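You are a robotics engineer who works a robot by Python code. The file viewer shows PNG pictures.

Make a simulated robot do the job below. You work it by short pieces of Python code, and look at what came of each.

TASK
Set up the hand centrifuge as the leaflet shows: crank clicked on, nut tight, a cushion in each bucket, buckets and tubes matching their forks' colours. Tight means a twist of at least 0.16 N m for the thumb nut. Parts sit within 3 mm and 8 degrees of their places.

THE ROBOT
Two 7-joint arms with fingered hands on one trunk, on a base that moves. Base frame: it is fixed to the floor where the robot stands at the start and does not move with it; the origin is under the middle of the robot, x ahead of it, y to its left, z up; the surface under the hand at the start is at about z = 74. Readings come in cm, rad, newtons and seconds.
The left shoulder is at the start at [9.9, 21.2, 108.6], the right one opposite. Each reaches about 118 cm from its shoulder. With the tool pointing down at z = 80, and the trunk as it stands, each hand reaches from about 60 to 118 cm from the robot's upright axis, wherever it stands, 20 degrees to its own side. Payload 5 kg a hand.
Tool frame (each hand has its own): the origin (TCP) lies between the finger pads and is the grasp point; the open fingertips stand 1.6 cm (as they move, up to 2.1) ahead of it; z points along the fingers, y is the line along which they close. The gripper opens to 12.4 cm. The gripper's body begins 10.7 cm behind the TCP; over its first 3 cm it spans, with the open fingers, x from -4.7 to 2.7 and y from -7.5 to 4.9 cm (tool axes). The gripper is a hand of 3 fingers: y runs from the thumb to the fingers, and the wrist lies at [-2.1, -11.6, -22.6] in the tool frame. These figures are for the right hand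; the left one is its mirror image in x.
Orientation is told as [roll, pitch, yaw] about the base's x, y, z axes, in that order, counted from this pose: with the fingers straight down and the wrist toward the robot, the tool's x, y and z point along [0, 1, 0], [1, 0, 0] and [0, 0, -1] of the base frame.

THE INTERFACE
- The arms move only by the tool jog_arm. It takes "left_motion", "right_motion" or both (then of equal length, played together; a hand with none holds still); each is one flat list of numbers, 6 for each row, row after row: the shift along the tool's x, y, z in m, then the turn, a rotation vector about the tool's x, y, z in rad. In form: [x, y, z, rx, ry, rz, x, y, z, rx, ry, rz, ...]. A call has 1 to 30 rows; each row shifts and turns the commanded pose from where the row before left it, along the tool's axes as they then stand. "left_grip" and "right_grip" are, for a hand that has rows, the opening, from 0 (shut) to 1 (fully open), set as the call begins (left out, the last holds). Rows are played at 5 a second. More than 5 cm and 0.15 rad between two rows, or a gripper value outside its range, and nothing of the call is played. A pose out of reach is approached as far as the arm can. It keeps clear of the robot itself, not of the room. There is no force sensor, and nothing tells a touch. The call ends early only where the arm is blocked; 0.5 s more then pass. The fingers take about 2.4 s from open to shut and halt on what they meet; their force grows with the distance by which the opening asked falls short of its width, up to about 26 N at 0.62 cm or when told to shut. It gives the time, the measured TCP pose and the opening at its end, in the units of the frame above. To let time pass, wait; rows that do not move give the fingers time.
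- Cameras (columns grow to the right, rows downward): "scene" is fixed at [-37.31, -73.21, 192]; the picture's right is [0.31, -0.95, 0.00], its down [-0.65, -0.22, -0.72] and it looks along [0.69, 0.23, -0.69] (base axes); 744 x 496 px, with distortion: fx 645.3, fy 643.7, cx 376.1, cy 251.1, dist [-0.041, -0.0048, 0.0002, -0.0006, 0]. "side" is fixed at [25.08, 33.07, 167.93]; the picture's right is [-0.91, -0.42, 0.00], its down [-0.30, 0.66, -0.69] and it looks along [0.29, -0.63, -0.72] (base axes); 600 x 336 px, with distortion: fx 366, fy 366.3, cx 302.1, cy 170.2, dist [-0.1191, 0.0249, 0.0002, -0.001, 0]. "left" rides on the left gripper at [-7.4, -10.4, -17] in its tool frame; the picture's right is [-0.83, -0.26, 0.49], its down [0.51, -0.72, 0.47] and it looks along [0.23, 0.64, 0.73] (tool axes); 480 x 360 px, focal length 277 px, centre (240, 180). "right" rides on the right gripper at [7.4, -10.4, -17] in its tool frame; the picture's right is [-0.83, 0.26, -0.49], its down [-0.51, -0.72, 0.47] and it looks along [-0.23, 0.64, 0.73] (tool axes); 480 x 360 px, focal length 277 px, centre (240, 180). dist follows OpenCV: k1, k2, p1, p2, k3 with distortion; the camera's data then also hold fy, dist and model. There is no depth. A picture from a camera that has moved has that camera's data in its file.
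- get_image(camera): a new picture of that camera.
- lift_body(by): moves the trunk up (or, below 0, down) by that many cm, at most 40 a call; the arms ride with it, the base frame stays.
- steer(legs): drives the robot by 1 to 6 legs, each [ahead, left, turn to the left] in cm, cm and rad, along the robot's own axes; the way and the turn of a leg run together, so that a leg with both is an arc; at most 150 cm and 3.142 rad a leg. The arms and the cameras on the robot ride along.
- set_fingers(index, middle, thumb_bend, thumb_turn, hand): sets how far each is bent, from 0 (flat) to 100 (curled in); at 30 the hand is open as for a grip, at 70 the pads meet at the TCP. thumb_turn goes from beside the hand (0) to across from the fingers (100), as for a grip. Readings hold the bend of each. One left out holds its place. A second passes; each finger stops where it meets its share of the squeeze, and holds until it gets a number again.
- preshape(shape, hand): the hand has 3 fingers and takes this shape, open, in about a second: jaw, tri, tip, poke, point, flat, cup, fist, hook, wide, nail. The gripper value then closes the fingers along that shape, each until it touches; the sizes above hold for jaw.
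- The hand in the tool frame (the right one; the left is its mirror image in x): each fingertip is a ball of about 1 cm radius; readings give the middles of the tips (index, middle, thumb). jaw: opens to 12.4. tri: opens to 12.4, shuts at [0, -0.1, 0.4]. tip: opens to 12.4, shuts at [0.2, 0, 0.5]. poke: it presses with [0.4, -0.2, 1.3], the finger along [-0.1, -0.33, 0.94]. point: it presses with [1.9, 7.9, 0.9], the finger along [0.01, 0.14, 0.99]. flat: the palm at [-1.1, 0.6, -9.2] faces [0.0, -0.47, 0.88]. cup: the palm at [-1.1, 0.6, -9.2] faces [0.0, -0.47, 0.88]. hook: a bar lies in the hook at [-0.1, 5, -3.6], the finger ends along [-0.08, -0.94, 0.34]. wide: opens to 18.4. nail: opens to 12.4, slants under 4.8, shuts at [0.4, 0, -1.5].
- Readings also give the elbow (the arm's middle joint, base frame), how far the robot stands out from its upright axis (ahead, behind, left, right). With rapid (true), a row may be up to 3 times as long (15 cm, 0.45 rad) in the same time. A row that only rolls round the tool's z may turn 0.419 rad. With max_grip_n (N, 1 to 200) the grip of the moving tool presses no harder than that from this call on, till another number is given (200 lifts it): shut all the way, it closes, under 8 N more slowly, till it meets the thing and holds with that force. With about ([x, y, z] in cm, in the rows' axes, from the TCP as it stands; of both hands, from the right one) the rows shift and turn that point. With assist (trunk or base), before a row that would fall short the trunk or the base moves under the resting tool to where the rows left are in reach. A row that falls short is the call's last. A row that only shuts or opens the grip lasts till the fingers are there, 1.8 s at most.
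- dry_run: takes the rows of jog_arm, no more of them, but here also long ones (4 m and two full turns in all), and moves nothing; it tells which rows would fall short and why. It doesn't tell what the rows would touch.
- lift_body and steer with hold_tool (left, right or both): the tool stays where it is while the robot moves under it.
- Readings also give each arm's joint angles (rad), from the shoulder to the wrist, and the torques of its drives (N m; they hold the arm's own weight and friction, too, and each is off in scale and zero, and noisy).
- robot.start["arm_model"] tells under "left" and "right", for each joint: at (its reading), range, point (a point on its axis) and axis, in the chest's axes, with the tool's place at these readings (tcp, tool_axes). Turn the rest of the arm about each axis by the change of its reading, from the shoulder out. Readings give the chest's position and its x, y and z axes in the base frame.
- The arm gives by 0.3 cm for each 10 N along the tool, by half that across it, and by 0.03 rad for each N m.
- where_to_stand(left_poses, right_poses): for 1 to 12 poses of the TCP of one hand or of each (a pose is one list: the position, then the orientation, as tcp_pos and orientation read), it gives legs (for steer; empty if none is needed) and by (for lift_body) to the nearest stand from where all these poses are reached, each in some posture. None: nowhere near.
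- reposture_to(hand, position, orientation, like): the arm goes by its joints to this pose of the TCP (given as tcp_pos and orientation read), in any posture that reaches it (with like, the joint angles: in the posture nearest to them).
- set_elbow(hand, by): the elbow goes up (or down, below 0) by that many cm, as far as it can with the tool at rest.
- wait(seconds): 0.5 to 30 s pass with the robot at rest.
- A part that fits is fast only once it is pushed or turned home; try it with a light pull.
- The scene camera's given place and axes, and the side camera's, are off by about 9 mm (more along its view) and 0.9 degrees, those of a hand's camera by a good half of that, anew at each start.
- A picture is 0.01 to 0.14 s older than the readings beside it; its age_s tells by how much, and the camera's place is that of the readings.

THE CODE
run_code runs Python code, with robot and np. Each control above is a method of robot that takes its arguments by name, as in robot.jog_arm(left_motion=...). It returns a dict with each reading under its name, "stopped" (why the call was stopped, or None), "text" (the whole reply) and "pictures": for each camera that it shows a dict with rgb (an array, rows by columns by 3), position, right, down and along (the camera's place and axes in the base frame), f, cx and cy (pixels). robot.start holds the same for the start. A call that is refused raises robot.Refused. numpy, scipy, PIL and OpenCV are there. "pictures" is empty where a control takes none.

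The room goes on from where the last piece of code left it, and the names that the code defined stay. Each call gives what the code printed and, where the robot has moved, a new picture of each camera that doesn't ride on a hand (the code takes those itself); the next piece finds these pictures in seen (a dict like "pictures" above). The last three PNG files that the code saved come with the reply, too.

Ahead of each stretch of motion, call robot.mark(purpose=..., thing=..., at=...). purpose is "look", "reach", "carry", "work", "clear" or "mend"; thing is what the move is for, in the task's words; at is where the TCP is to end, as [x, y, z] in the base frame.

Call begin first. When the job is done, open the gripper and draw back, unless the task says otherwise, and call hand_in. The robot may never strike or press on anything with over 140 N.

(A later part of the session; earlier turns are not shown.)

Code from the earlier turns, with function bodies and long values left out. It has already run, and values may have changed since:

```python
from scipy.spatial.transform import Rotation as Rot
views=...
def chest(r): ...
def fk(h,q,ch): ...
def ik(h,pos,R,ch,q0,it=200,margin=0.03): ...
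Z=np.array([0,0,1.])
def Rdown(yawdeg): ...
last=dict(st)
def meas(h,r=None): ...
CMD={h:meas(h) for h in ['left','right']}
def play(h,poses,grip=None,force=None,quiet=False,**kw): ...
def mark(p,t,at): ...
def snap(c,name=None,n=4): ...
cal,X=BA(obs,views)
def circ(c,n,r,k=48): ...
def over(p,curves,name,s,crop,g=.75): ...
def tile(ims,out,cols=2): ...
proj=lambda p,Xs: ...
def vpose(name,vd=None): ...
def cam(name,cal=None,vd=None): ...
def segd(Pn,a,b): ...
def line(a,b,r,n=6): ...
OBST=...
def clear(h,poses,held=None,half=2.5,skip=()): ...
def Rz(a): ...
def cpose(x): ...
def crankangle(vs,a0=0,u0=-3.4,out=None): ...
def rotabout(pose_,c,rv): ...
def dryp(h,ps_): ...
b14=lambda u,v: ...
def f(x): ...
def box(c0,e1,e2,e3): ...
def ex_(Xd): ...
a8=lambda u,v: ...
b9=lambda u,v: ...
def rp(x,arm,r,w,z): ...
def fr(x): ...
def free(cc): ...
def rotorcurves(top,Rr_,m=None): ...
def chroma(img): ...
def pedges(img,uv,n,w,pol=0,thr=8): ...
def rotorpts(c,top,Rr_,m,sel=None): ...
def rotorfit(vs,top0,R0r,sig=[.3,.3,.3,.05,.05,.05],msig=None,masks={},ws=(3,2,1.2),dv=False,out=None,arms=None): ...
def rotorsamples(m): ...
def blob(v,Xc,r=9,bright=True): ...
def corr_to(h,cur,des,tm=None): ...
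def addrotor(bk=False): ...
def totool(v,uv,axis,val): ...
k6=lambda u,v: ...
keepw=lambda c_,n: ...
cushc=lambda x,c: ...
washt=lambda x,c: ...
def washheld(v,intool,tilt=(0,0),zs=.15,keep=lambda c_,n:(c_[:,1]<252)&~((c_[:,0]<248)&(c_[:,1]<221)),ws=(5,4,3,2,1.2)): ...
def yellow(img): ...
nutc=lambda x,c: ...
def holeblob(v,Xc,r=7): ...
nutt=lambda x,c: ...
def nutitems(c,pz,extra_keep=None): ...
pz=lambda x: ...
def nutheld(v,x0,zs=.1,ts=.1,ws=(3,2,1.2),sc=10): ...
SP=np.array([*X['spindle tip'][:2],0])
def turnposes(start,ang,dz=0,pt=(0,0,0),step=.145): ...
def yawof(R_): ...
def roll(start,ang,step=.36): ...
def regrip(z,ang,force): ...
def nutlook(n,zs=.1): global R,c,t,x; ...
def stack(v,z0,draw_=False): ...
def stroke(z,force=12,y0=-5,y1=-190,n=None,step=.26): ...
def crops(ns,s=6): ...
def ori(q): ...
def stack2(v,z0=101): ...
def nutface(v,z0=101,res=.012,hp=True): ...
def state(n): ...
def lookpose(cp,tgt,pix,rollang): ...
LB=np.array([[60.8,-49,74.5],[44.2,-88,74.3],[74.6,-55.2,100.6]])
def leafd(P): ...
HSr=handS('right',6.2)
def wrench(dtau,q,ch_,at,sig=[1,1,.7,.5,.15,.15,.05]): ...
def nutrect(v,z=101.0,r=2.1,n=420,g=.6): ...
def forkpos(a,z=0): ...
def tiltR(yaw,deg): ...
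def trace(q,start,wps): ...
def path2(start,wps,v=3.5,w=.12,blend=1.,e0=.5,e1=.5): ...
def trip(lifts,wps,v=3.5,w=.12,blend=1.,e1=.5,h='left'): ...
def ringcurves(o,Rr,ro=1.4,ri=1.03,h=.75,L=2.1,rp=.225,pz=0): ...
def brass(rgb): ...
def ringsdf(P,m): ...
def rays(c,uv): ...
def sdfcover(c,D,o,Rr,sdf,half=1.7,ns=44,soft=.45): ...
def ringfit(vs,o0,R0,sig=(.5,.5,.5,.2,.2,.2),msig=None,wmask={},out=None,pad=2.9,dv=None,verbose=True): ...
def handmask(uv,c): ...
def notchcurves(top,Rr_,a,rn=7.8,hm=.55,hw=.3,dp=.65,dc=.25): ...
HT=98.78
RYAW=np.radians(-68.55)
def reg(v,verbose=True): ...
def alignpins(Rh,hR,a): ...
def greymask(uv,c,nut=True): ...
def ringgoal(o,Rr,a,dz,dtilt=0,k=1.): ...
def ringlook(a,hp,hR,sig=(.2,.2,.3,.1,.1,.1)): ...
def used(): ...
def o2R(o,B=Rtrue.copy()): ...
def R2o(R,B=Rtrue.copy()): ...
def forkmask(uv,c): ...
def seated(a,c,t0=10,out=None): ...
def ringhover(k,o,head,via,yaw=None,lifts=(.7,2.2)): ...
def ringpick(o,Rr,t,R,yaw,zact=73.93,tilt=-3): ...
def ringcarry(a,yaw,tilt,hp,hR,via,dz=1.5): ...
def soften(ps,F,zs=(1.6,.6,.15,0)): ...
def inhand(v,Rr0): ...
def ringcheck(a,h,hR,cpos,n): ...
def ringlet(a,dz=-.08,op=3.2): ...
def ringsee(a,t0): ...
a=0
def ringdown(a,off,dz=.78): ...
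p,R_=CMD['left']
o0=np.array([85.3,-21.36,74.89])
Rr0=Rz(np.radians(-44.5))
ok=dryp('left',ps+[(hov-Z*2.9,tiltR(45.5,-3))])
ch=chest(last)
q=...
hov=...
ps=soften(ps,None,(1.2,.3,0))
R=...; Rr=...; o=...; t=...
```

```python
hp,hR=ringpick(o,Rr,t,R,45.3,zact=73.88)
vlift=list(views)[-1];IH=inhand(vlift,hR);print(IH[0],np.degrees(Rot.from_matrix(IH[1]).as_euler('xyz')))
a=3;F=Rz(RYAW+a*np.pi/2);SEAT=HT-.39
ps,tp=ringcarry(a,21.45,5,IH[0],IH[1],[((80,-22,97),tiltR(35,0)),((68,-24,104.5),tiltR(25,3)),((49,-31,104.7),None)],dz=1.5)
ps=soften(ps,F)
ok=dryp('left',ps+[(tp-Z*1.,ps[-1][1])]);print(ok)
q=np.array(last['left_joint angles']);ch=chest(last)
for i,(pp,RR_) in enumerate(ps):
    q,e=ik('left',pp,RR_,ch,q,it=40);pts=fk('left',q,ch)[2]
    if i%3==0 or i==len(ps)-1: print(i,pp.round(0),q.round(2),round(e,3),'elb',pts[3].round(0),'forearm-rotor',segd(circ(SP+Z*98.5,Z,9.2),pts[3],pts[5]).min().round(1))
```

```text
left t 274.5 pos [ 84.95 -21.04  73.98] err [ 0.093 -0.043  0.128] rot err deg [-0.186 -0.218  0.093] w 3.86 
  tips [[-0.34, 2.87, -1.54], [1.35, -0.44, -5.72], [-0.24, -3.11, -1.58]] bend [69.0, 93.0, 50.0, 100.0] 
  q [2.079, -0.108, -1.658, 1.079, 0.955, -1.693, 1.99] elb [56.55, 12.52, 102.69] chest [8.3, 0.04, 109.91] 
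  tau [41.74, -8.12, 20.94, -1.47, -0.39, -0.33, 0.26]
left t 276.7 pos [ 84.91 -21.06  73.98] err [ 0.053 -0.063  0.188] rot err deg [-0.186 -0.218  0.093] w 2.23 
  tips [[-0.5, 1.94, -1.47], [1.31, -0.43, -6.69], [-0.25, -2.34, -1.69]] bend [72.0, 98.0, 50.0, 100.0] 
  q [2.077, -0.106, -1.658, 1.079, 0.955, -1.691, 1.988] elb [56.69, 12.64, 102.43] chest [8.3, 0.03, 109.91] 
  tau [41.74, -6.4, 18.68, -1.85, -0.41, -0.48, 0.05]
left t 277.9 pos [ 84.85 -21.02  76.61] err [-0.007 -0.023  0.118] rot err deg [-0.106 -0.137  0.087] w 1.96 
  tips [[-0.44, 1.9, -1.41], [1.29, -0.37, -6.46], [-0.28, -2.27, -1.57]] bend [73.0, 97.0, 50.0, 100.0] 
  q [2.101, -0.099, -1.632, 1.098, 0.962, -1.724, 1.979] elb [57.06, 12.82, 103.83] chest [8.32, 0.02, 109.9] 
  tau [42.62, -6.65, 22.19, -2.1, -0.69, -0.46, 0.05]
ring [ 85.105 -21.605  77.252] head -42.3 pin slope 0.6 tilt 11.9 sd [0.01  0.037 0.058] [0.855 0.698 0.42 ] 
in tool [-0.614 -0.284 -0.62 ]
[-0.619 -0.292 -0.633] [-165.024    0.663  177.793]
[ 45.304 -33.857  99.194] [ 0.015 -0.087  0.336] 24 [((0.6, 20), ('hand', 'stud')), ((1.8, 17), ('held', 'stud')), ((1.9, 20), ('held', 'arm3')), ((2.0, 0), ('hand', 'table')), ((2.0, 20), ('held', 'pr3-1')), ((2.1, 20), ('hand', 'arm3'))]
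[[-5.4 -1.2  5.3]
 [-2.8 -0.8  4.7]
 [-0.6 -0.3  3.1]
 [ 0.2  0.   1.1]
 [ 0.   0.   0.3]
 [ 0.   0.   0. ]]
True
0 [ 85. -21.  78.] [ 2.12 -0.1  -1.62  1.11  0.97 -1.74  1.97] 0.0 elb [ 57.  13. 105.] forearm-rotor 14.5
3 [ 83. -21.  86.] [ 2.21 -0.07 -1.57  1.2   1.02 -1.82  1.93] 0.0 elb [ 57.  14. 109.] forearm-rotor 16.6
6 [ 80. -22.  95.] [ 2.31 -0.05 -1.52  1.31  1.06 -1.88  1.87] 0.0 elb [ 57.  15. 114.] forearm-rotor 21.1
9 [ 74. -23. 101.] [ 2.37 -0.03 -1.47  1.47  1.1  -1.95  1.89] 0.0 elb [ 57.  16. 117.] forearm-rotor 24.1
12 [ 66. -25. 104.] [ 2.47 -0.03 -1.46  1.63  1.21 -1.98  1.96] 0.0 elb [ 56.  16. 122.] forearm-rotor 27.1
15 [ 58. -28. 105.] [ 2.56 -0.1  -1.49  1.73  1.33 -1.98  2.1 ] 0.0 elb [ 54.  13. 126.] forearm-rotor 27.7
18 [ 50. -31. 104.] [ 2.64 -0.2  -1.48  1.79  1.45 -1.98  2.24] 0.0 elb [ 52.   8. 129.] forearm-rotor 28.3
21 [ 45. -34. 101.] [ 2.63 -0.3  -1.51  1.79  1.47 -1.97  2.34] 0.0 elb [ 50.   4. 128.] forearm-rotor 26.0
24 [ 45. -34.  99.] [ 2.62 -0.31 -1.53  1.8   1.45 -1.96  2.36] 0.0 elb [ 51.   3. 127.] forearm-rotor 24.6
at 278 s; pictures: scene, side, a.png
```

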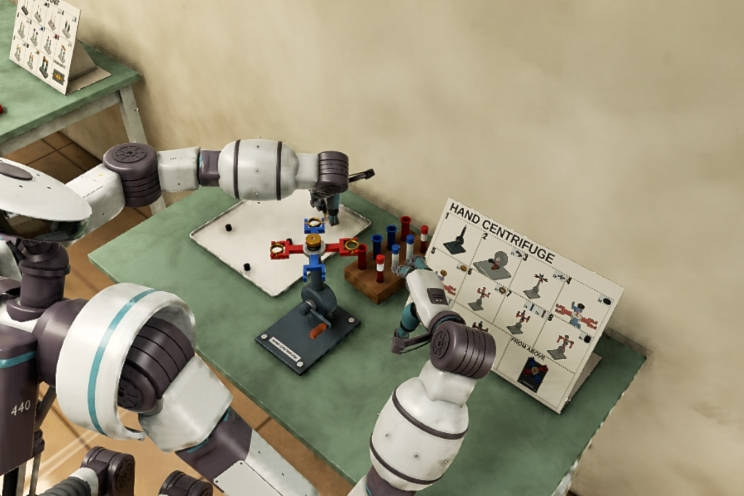

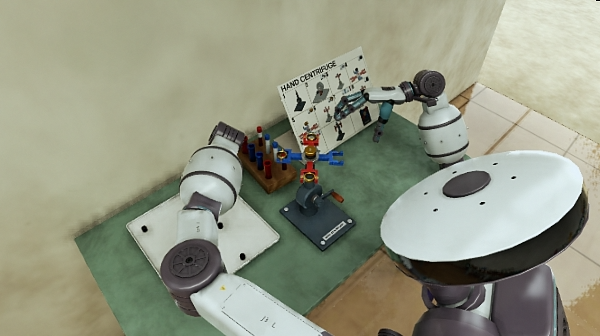

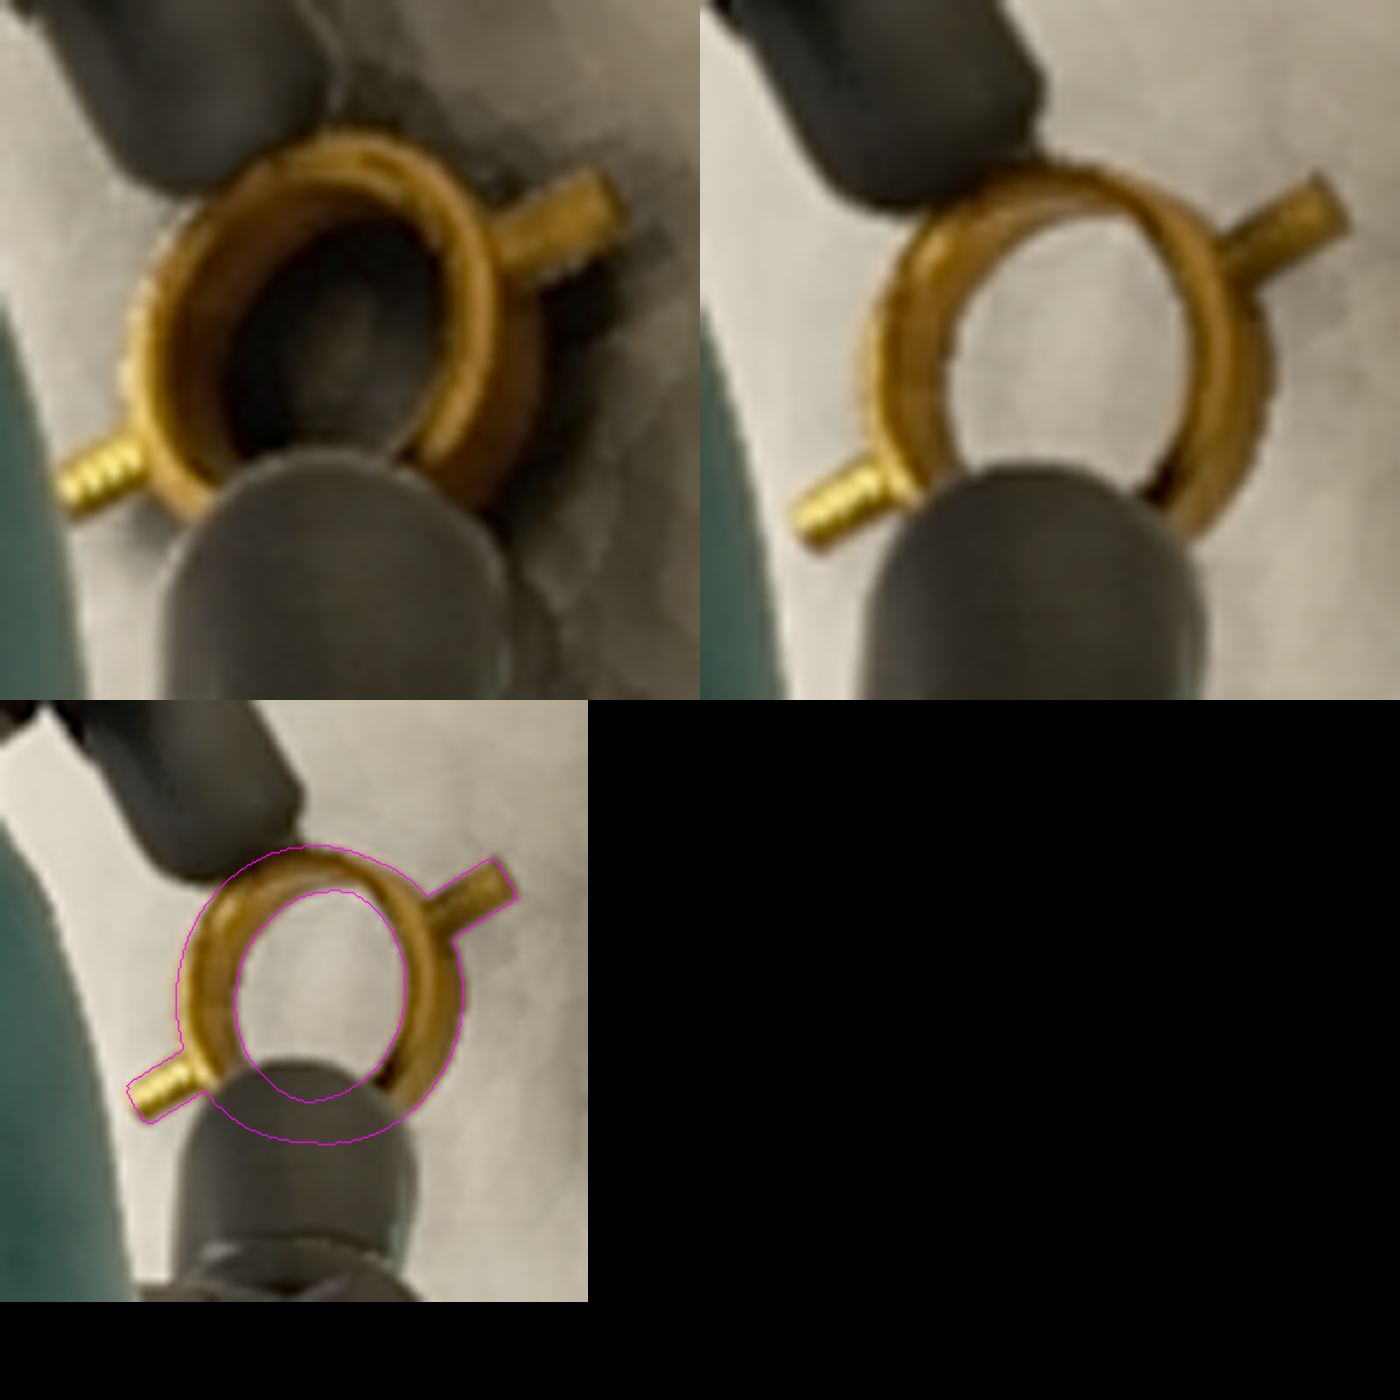

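```python
ps,tp=ringcarry(a,21.45,4,IH[0],IH[1],[((80,-22,97),tiltR(35,-2)),((68,-24,104.3),tiltR(24,0)),((47.5,-32,104.5),tiltR(20,2))],dz=1.5)
ps=soften(ps,F);print(np.array([F.T@(q[0]-tp) for q in ps[-8:]]).round(1))
if dryp('left',ps+[(tp-Z*1.,ps[-1][1])]):
    mark('carry','ring',tp-Z*.8)
    play('left',ps)
    n=len(views);snap('left','G%d'%n,n=6);snap('right','R%d'%n,n=10)
    o7,R7=ringcheck(a,*IH,n)
    cR,_=reg('R%d'%n,False);over(cR,[],'b.png',8,(0,40,160,170),g=.6)
```

```text
[ 45.294 -33.861  99.188] [ 0.014 -0.069  0.336] 24 [((0.6, 20), ('hand', 'stud')), ((1.5, 17), ('held', 'stud')), ((2.0, 0), ('hand', 'table')), ((2.0, 20), ('held', 'arm3')), ((2.1, 20), ('hand', 'arm3')), ((2.2, 20), ('hand', 'column'))]
[[-5.2 -0.9  5.3]
 [-2.7 -0.7  4.8]
 [-0.5 -0.3  3.2]
 [ 0.2 -0.   1.1]
 [ 0.   0.   0.3]
 [ 0.   0.   0. ]]
[[-8.5 -0.9  5.3]
 [-5.2 -0.9  5.3]
 [-2.7 -0.7  4.8]
 [-0.5 -0.3  3.2]
 [-0.2 -0.1  1.6]
 [ 0.   0.   0.6]
 [ 0.   0.   0.2]
 [ 0.   0.   0. ]]
left t 283.2 pos [ 45.47 -33.91  99.19] err [ 0.176 -0.049  0.002] rot err deg [-0.164  0.081  0.005] w 1.9 
  tips [[-0.49, 1.83, -1.54], [1.29, -0.37, -6.46], [-0.28, -2.41, -1.57]] bend [73.0, 98.0, 50.0, 100.0] 
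  q [2.716, -0.3, -1.58, 1.792, 1.538, -1.841, 2.36] elb [49.08, 3.47, 130.71] chest [8.32, 0.03, 109.93] 
  tau [24.48, 9.52, 22.96, -8.41, -0.7, -0.99, 0.03]
in tool [-0.71  -0.429 -0.86 ] FORK frame [-0.028  0.111  1.651] pin yaw -0.2 slope 0.4, outer side down 18.7 hand err [ 0.114 -0.082  0.03 ]
at 283 s; pictures: scene, side, a.png, b.png
```

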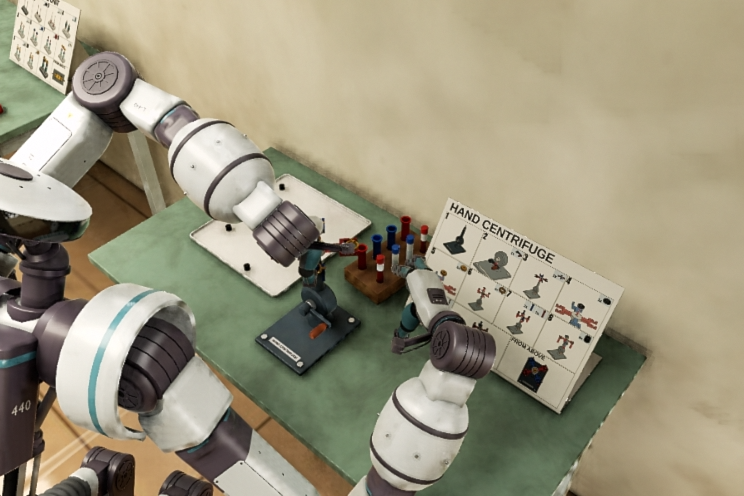

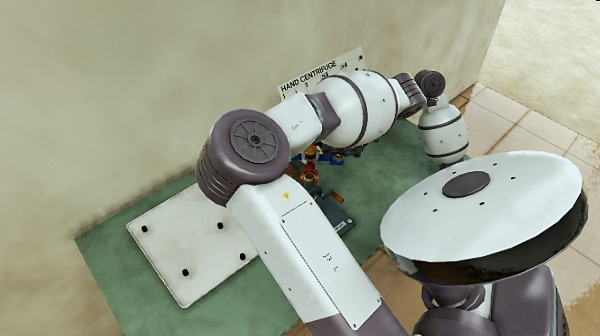

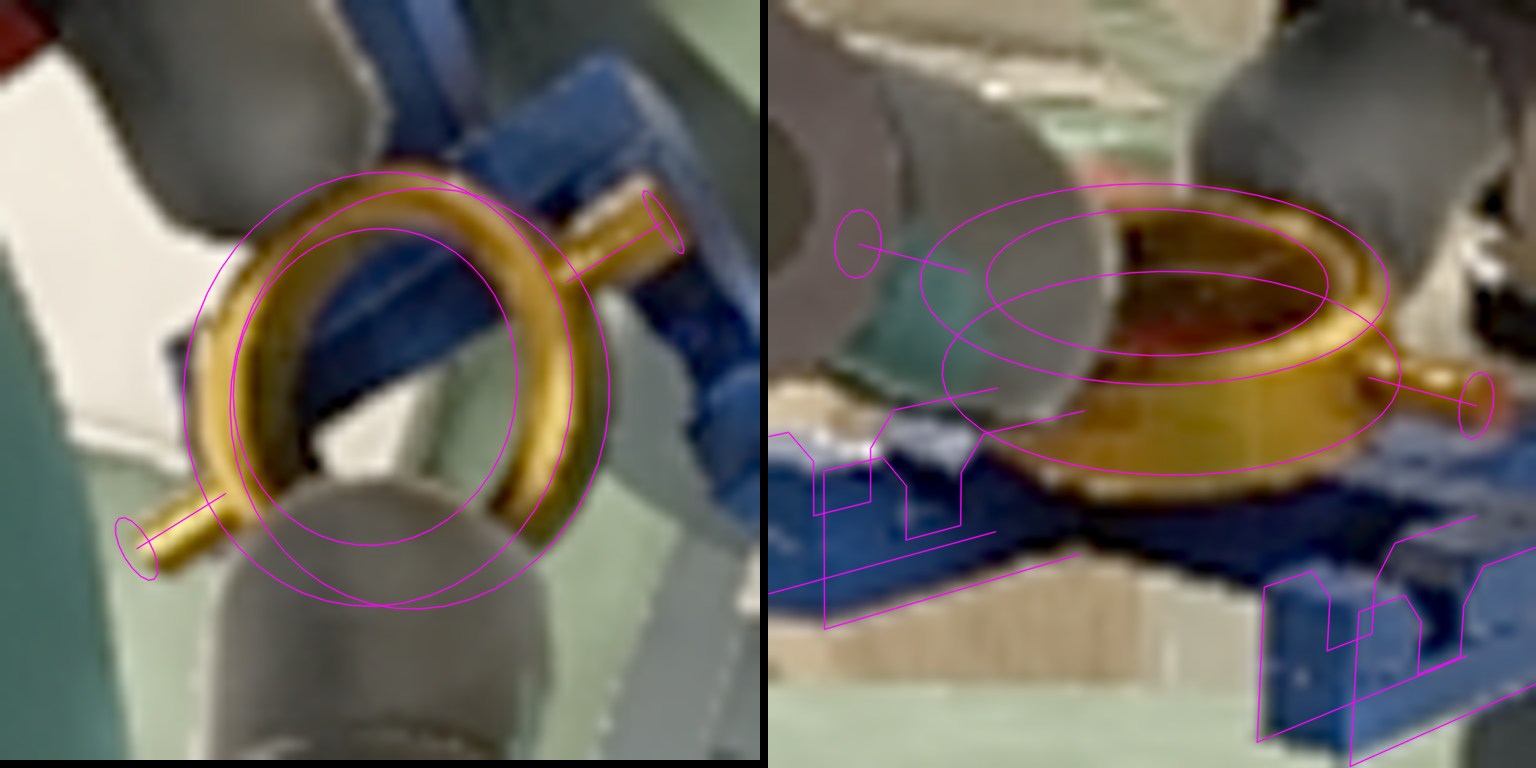

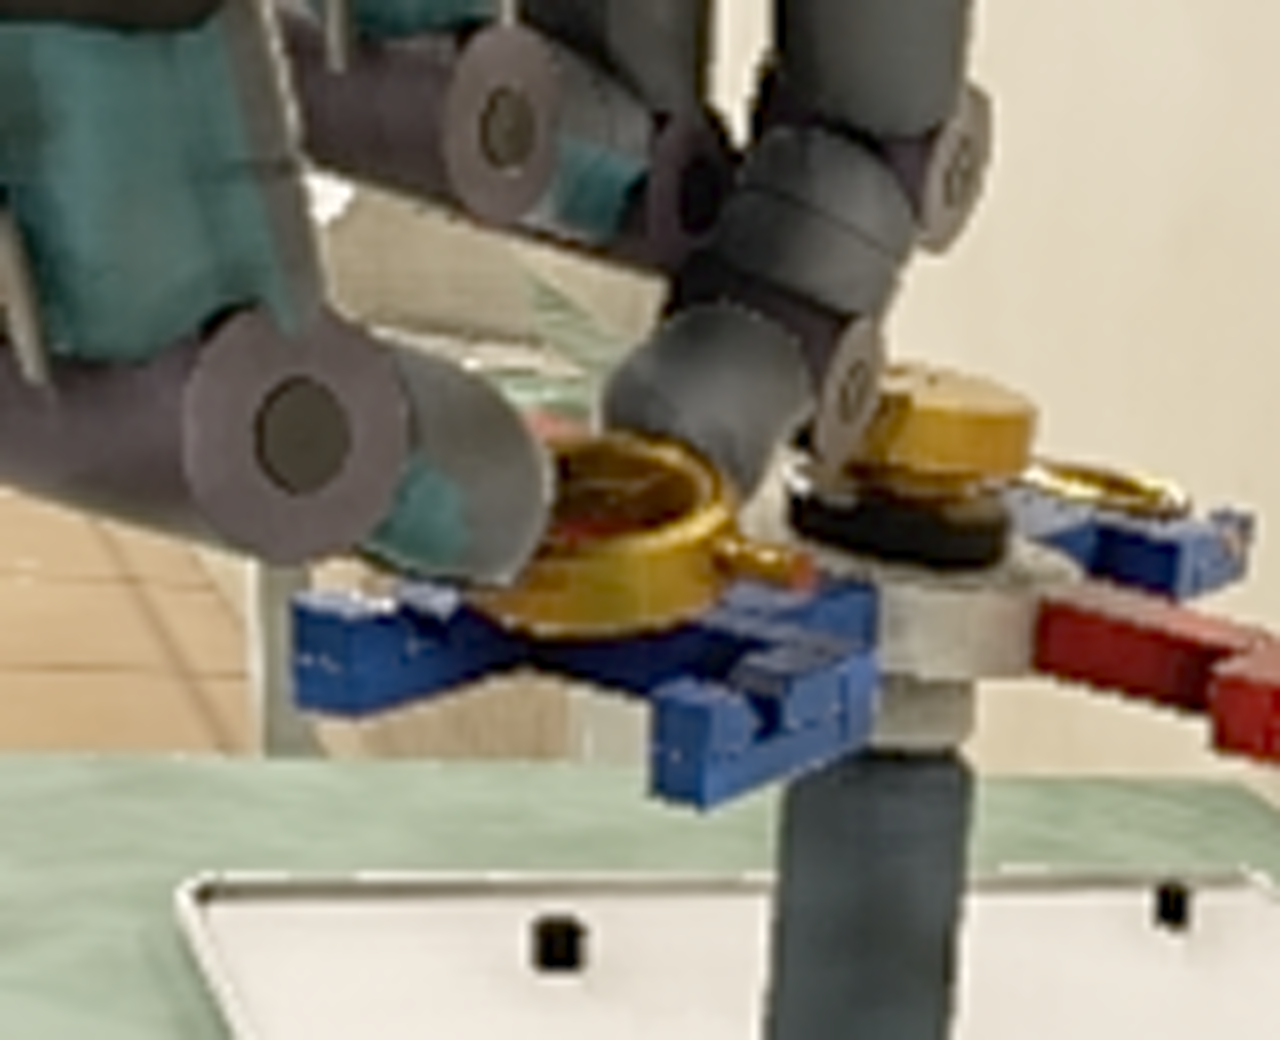

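```python
n=ringdown(a,np.array([-.1,.05,1.53]),.7)
o7,R7=ringcheck(a,*IH,n)
```

```text
left t 284.1 pos [ 45.26 -33.91  98.28] err [ 0.078 -0.059 -0.078] rot err deg [-0.11   0.099  0.009] w 1.9 
  tips [[-0.49, 1.83, -1.54], [1.29, -0.37, -6.46], [-0.28, -2.41, -1.57]] bend [73.0, 98.0, 50.0, 100.0] 
  q [2.705, -0.304, -1.59, 1.801, 1.531, -1.836, 2.372] elb [48.8, 3.47, 129.95] chest [8.32, 0.04, 109.93] 
  tau [25.01, 8.79, 22.71, -8.66, -0.67, -1.03, 0.39]
in tool [-0.723 -0.449 -0.892] FORK frame [ 0.08  -0.001  0.806] pin yaw -0.3 slope 0.3, outer side down 18.6 hand err [ 0.112 -0.002 -0.033]
at 284 s; pictures: scene, side, a.png
```

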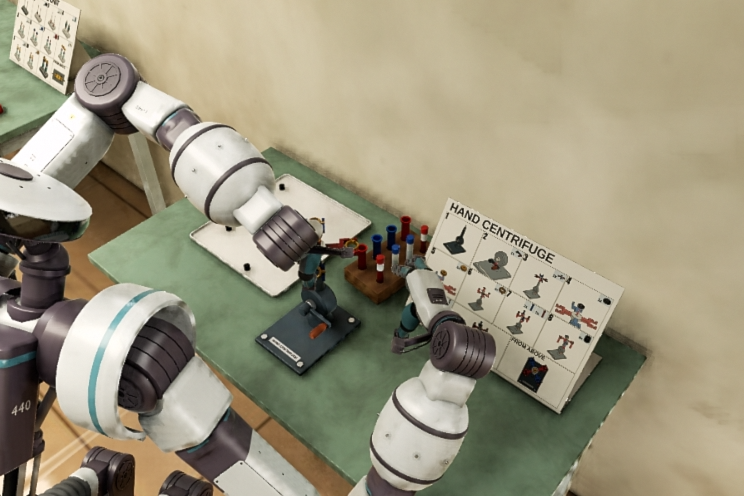

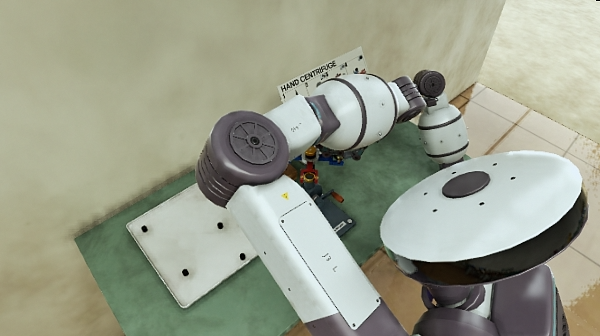

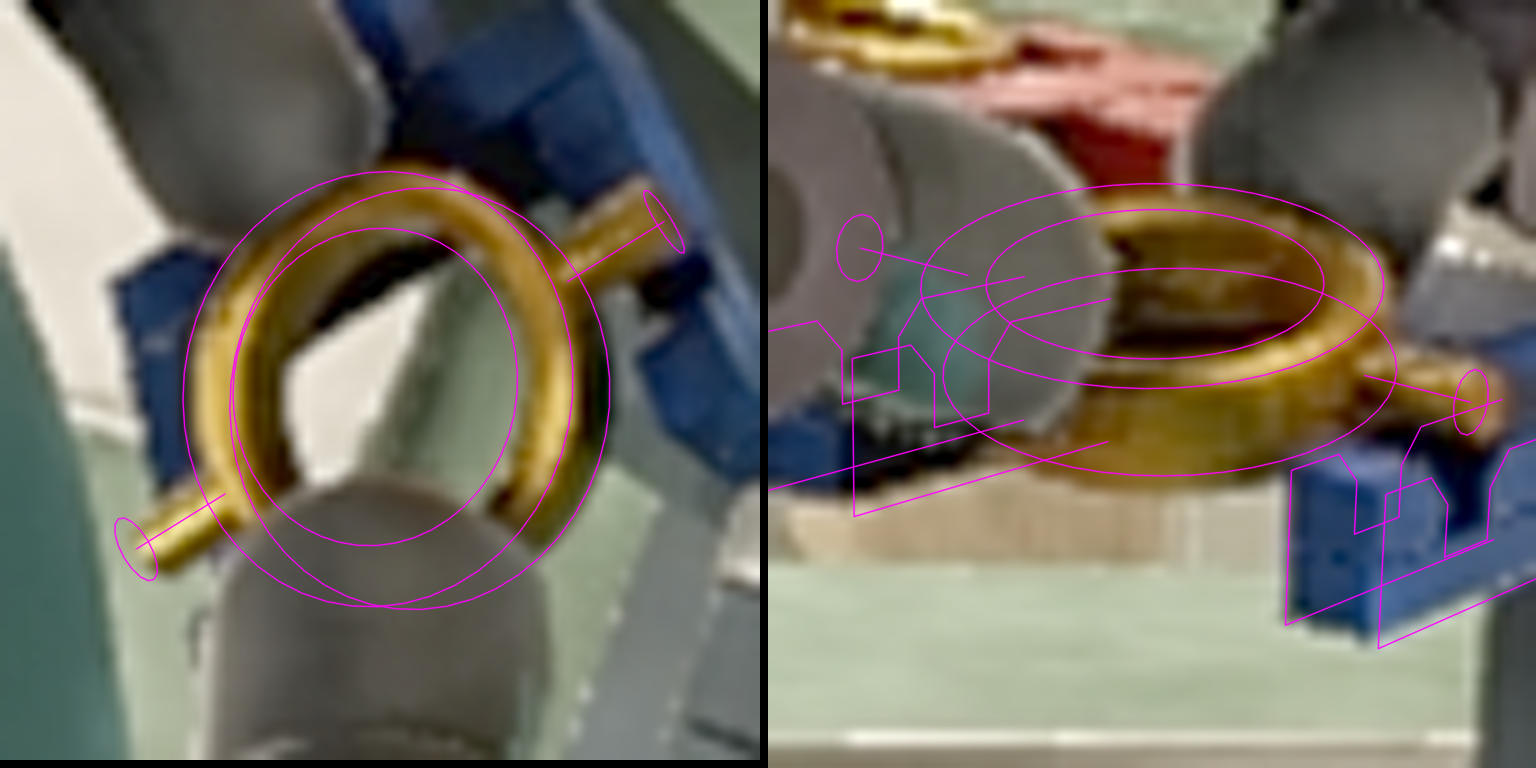

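```python
t,R=ringlet(a,dz=-.05)
```

```text
left t 285.7 pos [ 45.25 -33.93  98.32] err [ 0.068 -0.079  0.012] rot err deg [-0.164  0.081  0.005] w 3.19 
  tips [[-0.45, 2.62, -1.42], [1.28, -0.42, -5.61], [-0.34, -2.71, -1.57]] bend [71.0, 93.0, 50.0, 100.0] 
  q [2.705, -0.304, -1.588, 1.801, 1.531, -1.836, 2.372] elb [48.8, 3.47, 129.95] chest [8.31, 0.03, 109.94] 
  tau [24.82, 8.93, 22.22, -8.65, -0.5, -1.1, 0.01]
G142 rotor [ 52.41  -31.786  98.797] tilt deg [-0.141 -0.623] yaw -68.22516143995789 sd [0.028 0.015 0.027] [0.159 0.133 0.091] n [np.int64(156)] rest [-0.274] res 0.19220171622970872
fork 3 offset [-0.033 -0.013  0.088] outer side down 11.3
at 286 s; pictures: scene, side, a.png
```

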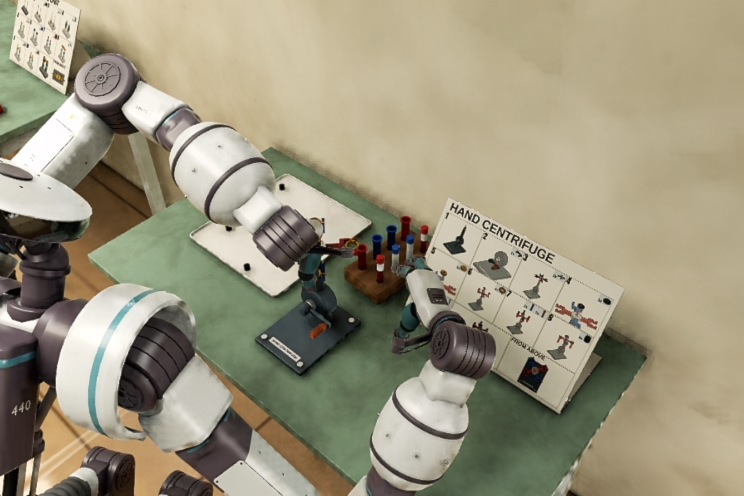

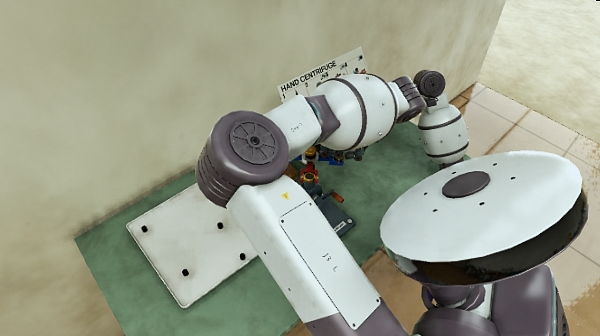

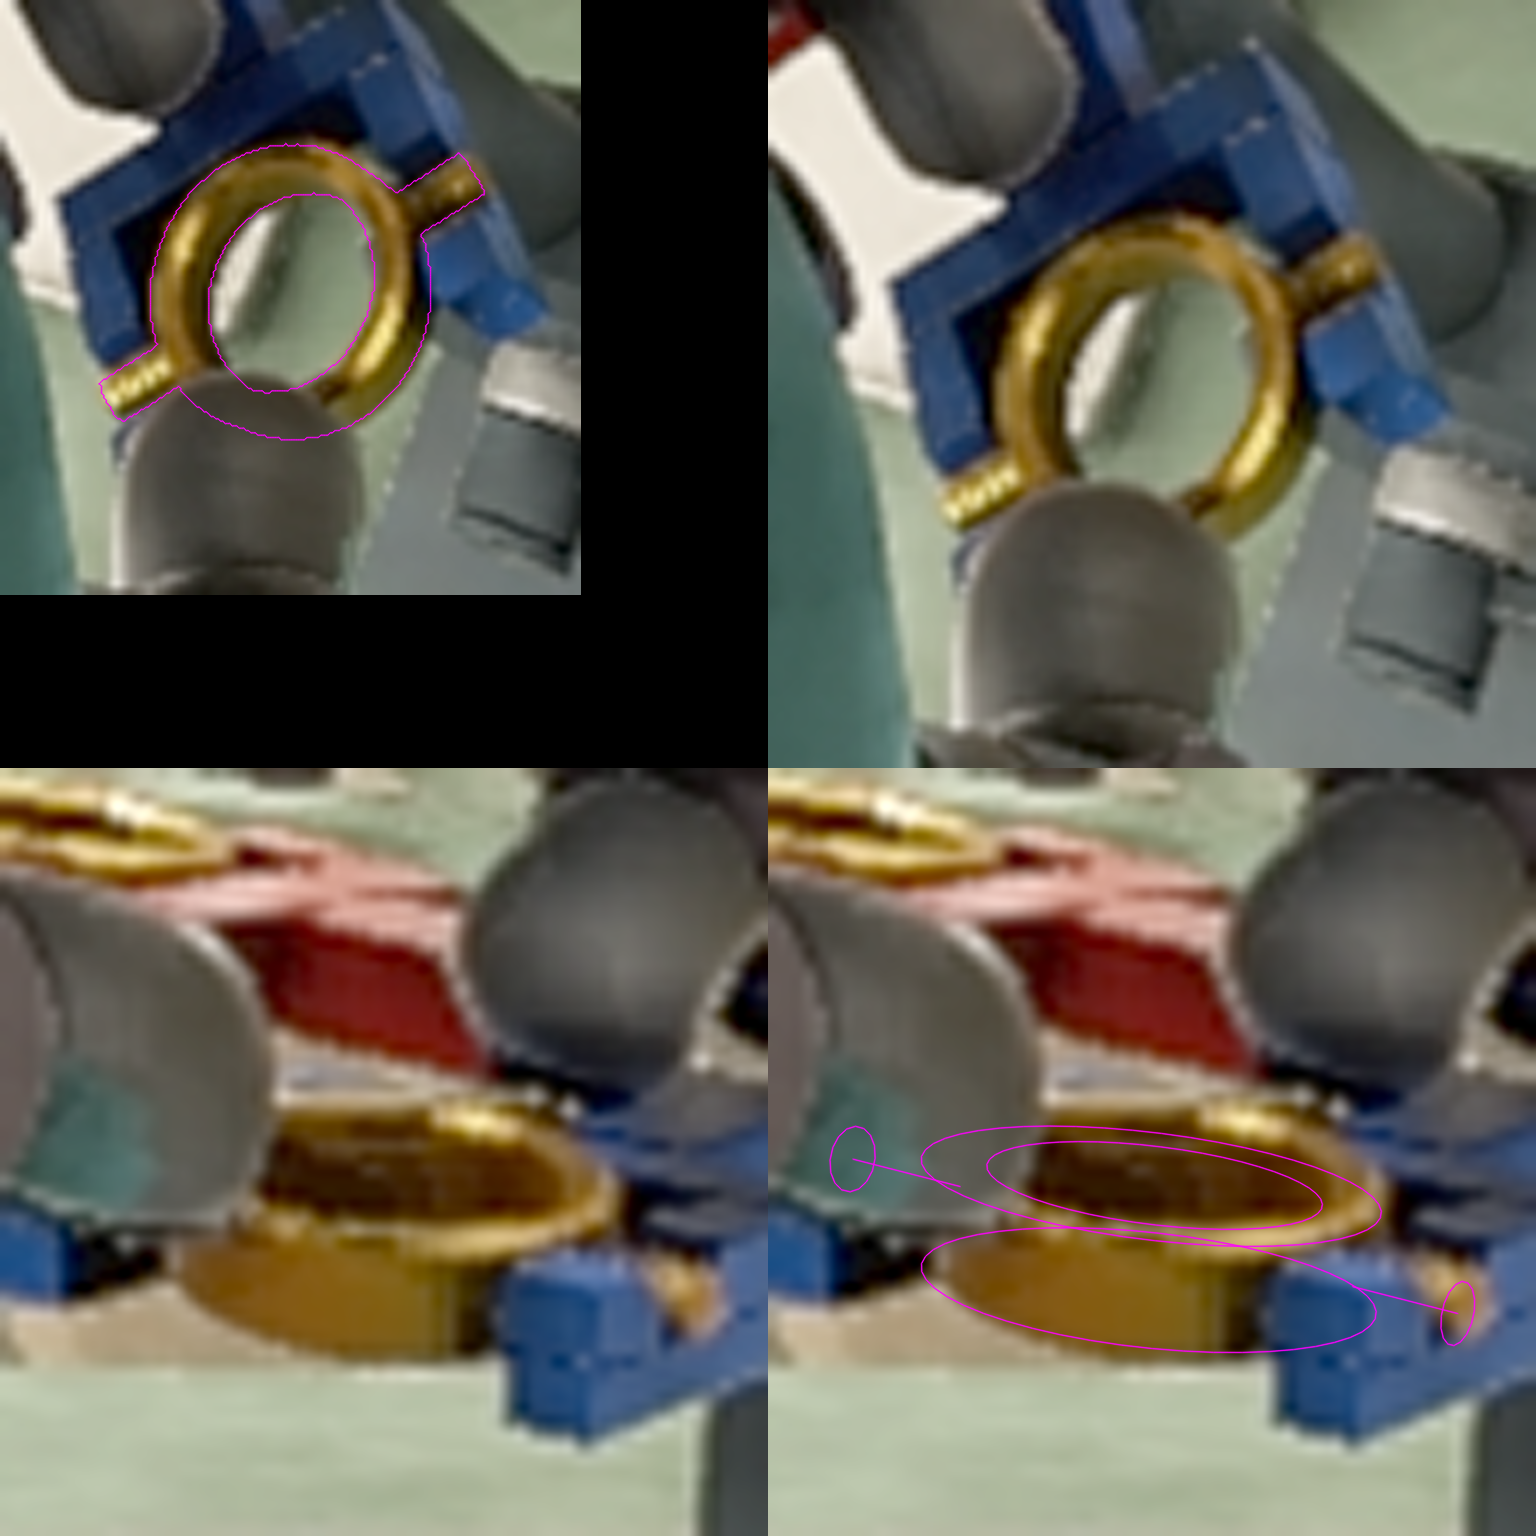

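```python
p,R_=CMD['left'];tipw=t+R@np.array(last['left_fingertips'][0]);rt=F.T@(tipw-SP);print(rt)
d=F[:,0]*(6.3-rt[0])
mark('work','ring',p+d)
play('left',[(p+Z*.4+d*.15,R_),(p+Z*.6+d*.7,R_),(p+Z*.3+d,R_),(p+Z*.04+d,R_)])
t,R=ringsee(a,3)
```

```text
[ 4.884 -0.138 99.965]
left t 286.9 pos [ 44.   -34.26  98.34] err [ 0.135  0.109 -0.008] rot err deg [-0.164  0.081  0.005] w 3.19 
  tips [[-0.45, 2.62, -1.42], [1.28, -0.42, -5.61], [-0.12, -2.64, -1.6]] bend [71.0, 93.0, 50.0, 100.0] 
  q [2.719, -0.323, -1.583, 1.803, 1.55, -1.836, 2.395] elb [48.12, 2.55, 130.56] chest [8.32, 0.03, 109.95] 
  tau [24.32, 10.24, 20.92, -8.34, -0.81, -1.02, -0.03]
G144 rotor [ 52.407 -31.703  98.756] tilt deg [-0.257 -0.333] yaw -68.27846337126729 sd [0.029 0.016 0.027] [0.145 0.147 0.076] n [np.int64(168)] rest [-0.333] res 0.17443785979859167
fork 3 offset [-0.129 -0.066  0.033] outer side down 4.4
at 287 s; pictures: scene, side, a.png
```

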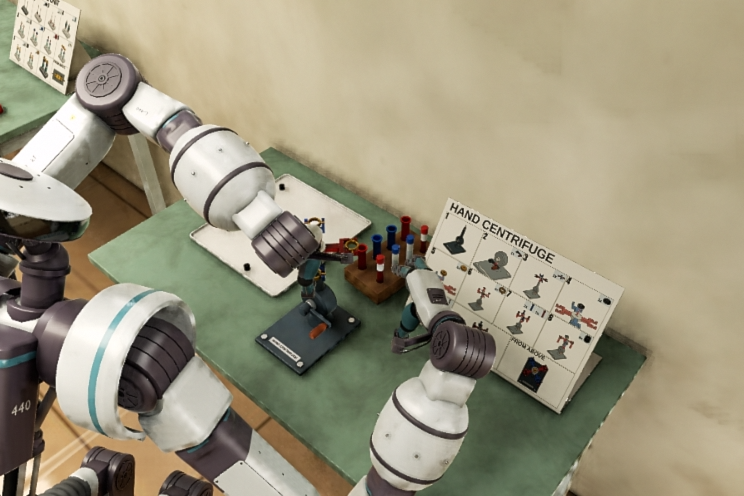

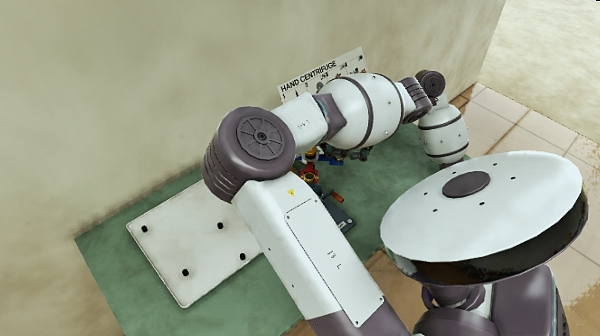

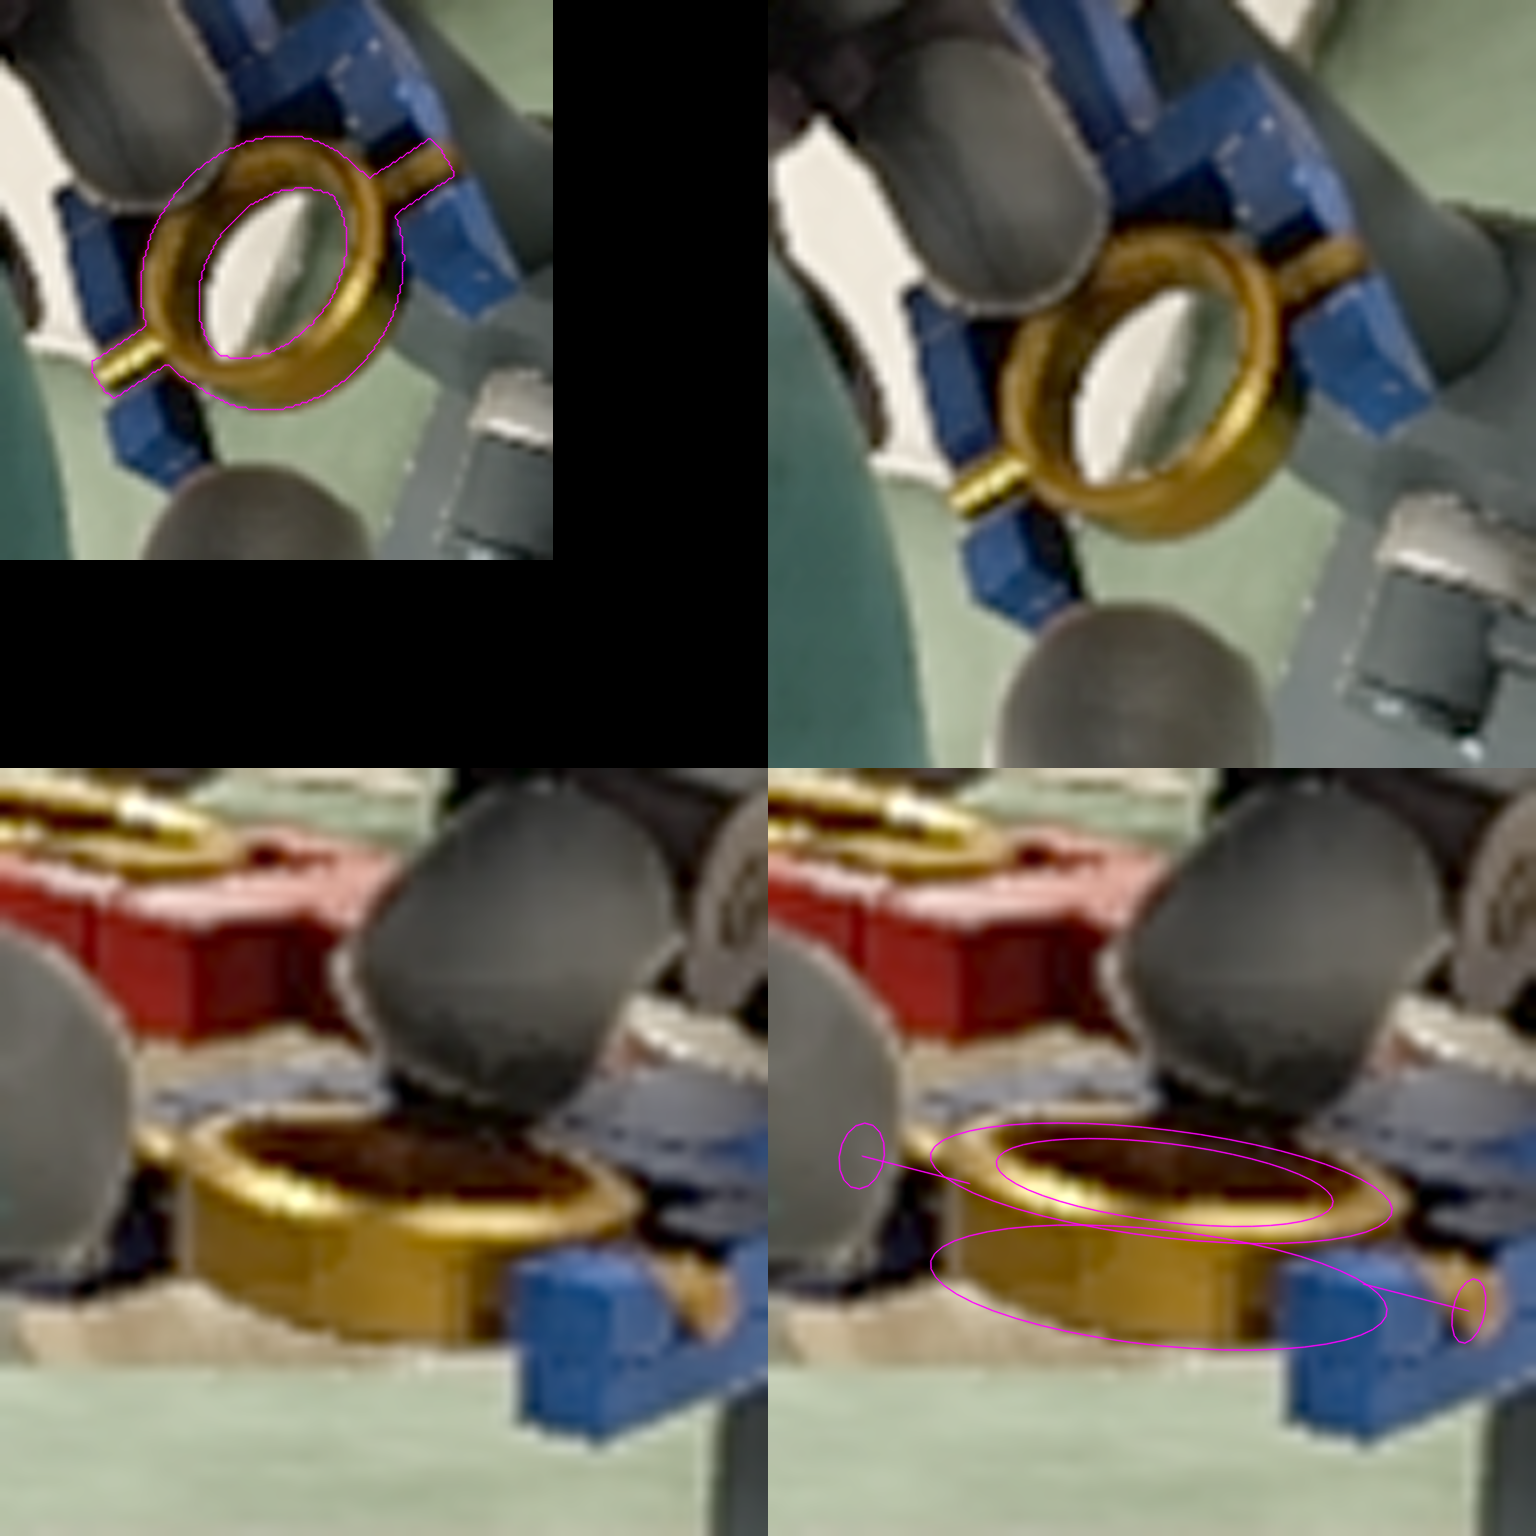

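```python
print({k:v.round(2) for k,v in X.items() if k[0] in 'bt' and k[1] in 'RB'});print({k:OBST[k] for k in ['bR1','tR1']})
ims=[]
for v in ['R7','right0','G9']:
    c=cam(v) if v!='R7' else reg('R7',False)[0]
    cur=[circ(X[k],Z,1.25 if k[0]=='b' else .75) for k in ['bR1','bB1','bB2','bR2','tR1','tB1','tB2','tR2']]
    uv=proj(c,np.vstack(cur+[q-Z*9 for q in cur]));lo=uv.min(0)-5;hi=uv.max(0)+5
    s_=int(min(950/(hi-lo)[0],800/(hi-lo)[1]));ims.append(over(c,cur,None,s_,(*lo,*hi),g=.65))
tile(ims,'a.png')
def handS(h,half=2.5):
    s=line([-.12,half+1,.45],[-.3,half+2.4,-.5],1.05,3)+line([-.3,half+2.4,-.5],[-.6,half+3.3,-3.6],1.15,4)+line([-.6,half+3.3,-3.6],[-.8,4.2,-10],1.4,5)+line([0,-half-1,.45],[0,-half-2.9,-2.7],1.2,4)+line([0,-half-2.9,-2.7],[0,-5.5,-11],1.7,5)
    s+=line([1.7,5,-4.5],[1.7,4,-10],1.3,3)+line([1.7,5,-4.5],[1.4,0,-5.2],1.1,4)+line([1,2,-11],[2,-8,-18],4,4)+[np.r_[2.1,-11.6,-22.6,6.5]]+line([-7.4,-10.4,-17],[0,-12,-19],2.2,4)
    s=np.array(s)
    if h=='right': s[:,0]*=-1
    return s
OBST['nut']=(SP+Z*100,SP+Z*100.1,1.9)
OBST['leafL']=(LB[0],LB[2],.3)
tR,RR_=meas('right');Wr=HSr[:,:3]@RR_.T+tR
for i in (0,3,7,8,14): OBST['rh%d'%i]=(Wr[i],Wr[i]+.01,HSr[i,3]+1.5)
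b=X['bR1'];hov=np.array([b[0],b[1],88.7]);Rg=Rdown(-141);p,R_=CMD['left']
ps=trip((.7,2.5),[(np.array([47,-34,105.5]),Rdown(2)),(np.array([62,-35,105.5]),Rdown(-75)),(np.array([68.5,-36.2,99]),Rdown(-128)),(hov,Rg)],v=3.5,w=.14,e1=.5)
print(len(ps),clear('left',ps[3:],half=2),dryp('left',ps+[(hov-Z*5,Rg)]))
print(clear('left',[(hov,Rg)],half=6.2),clear('left',[(hov-Z*z,Rg) for z in(2,4,5)],half=1.9,skip=['bR1']))
```

```text
{'bR1': array([ 69.2 , -36.34,  84.45]), 'bB1': array([ 73.6 , -38.76,  84.43]), 'bB2': array([ 77.96, -41.17,  84.45]), 'bR2': array([ 82.35, -43.6 ,  84.42]), 'tR1': array([ 66.04, -41.96,  85.89]), 'tB1': array([ 70.42, -44.39,  85.88]), 'tB2': array([ 74.82, -46.77,  85.89]), 'tR2': array([ 79.19, -49.19,  85.89])}
{'bR1': (array([ 69.188, -36.307,  83.938]), array([ 69.188, -36.307,  76.438]), 1.2), 'tR1': (array([ 66.029, -41.915,  85.396]), array([ 66.029, -41.915,  77.896]), 1.2)}
25 [((2.0, 6), ('hand', 'nut')), ((2.5, 6), ('hand', 'stud')), ((2.5, 21), ('hand', 'tR1')), ((2.8, 21), ('hand', 'bR1')), ((3.9, 0), ('hand', 'arm3')), ((3.9, 0), ('hand', 'pr3-1'))] True
[((1.7, 0), ('hand', 'tR1')), ((4.7, 0), ('hand', 'pr01')), ((5.8, 0), ('hand', 'bB1')), ((6.0, 0), ('hand', 'bR1')), ((6.0, 0), ('hand', 'tB1')), ((6.2, 0), ('hand', 'pr1-1'))] [((0.5, 2), ('hand', 'tR1')), ((2.3, 1), ('hand', 'bB1')), ((3.6, 2), ('hand', 'tB1')), ((6.1, 0), ('hand', 'pr1-1')), ((6.2, 0), ('hand', 'pr01')), ((6.7, 2), ('hand', 'bB2'))]
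at 287 s; pictures: scene, side, a.png
```

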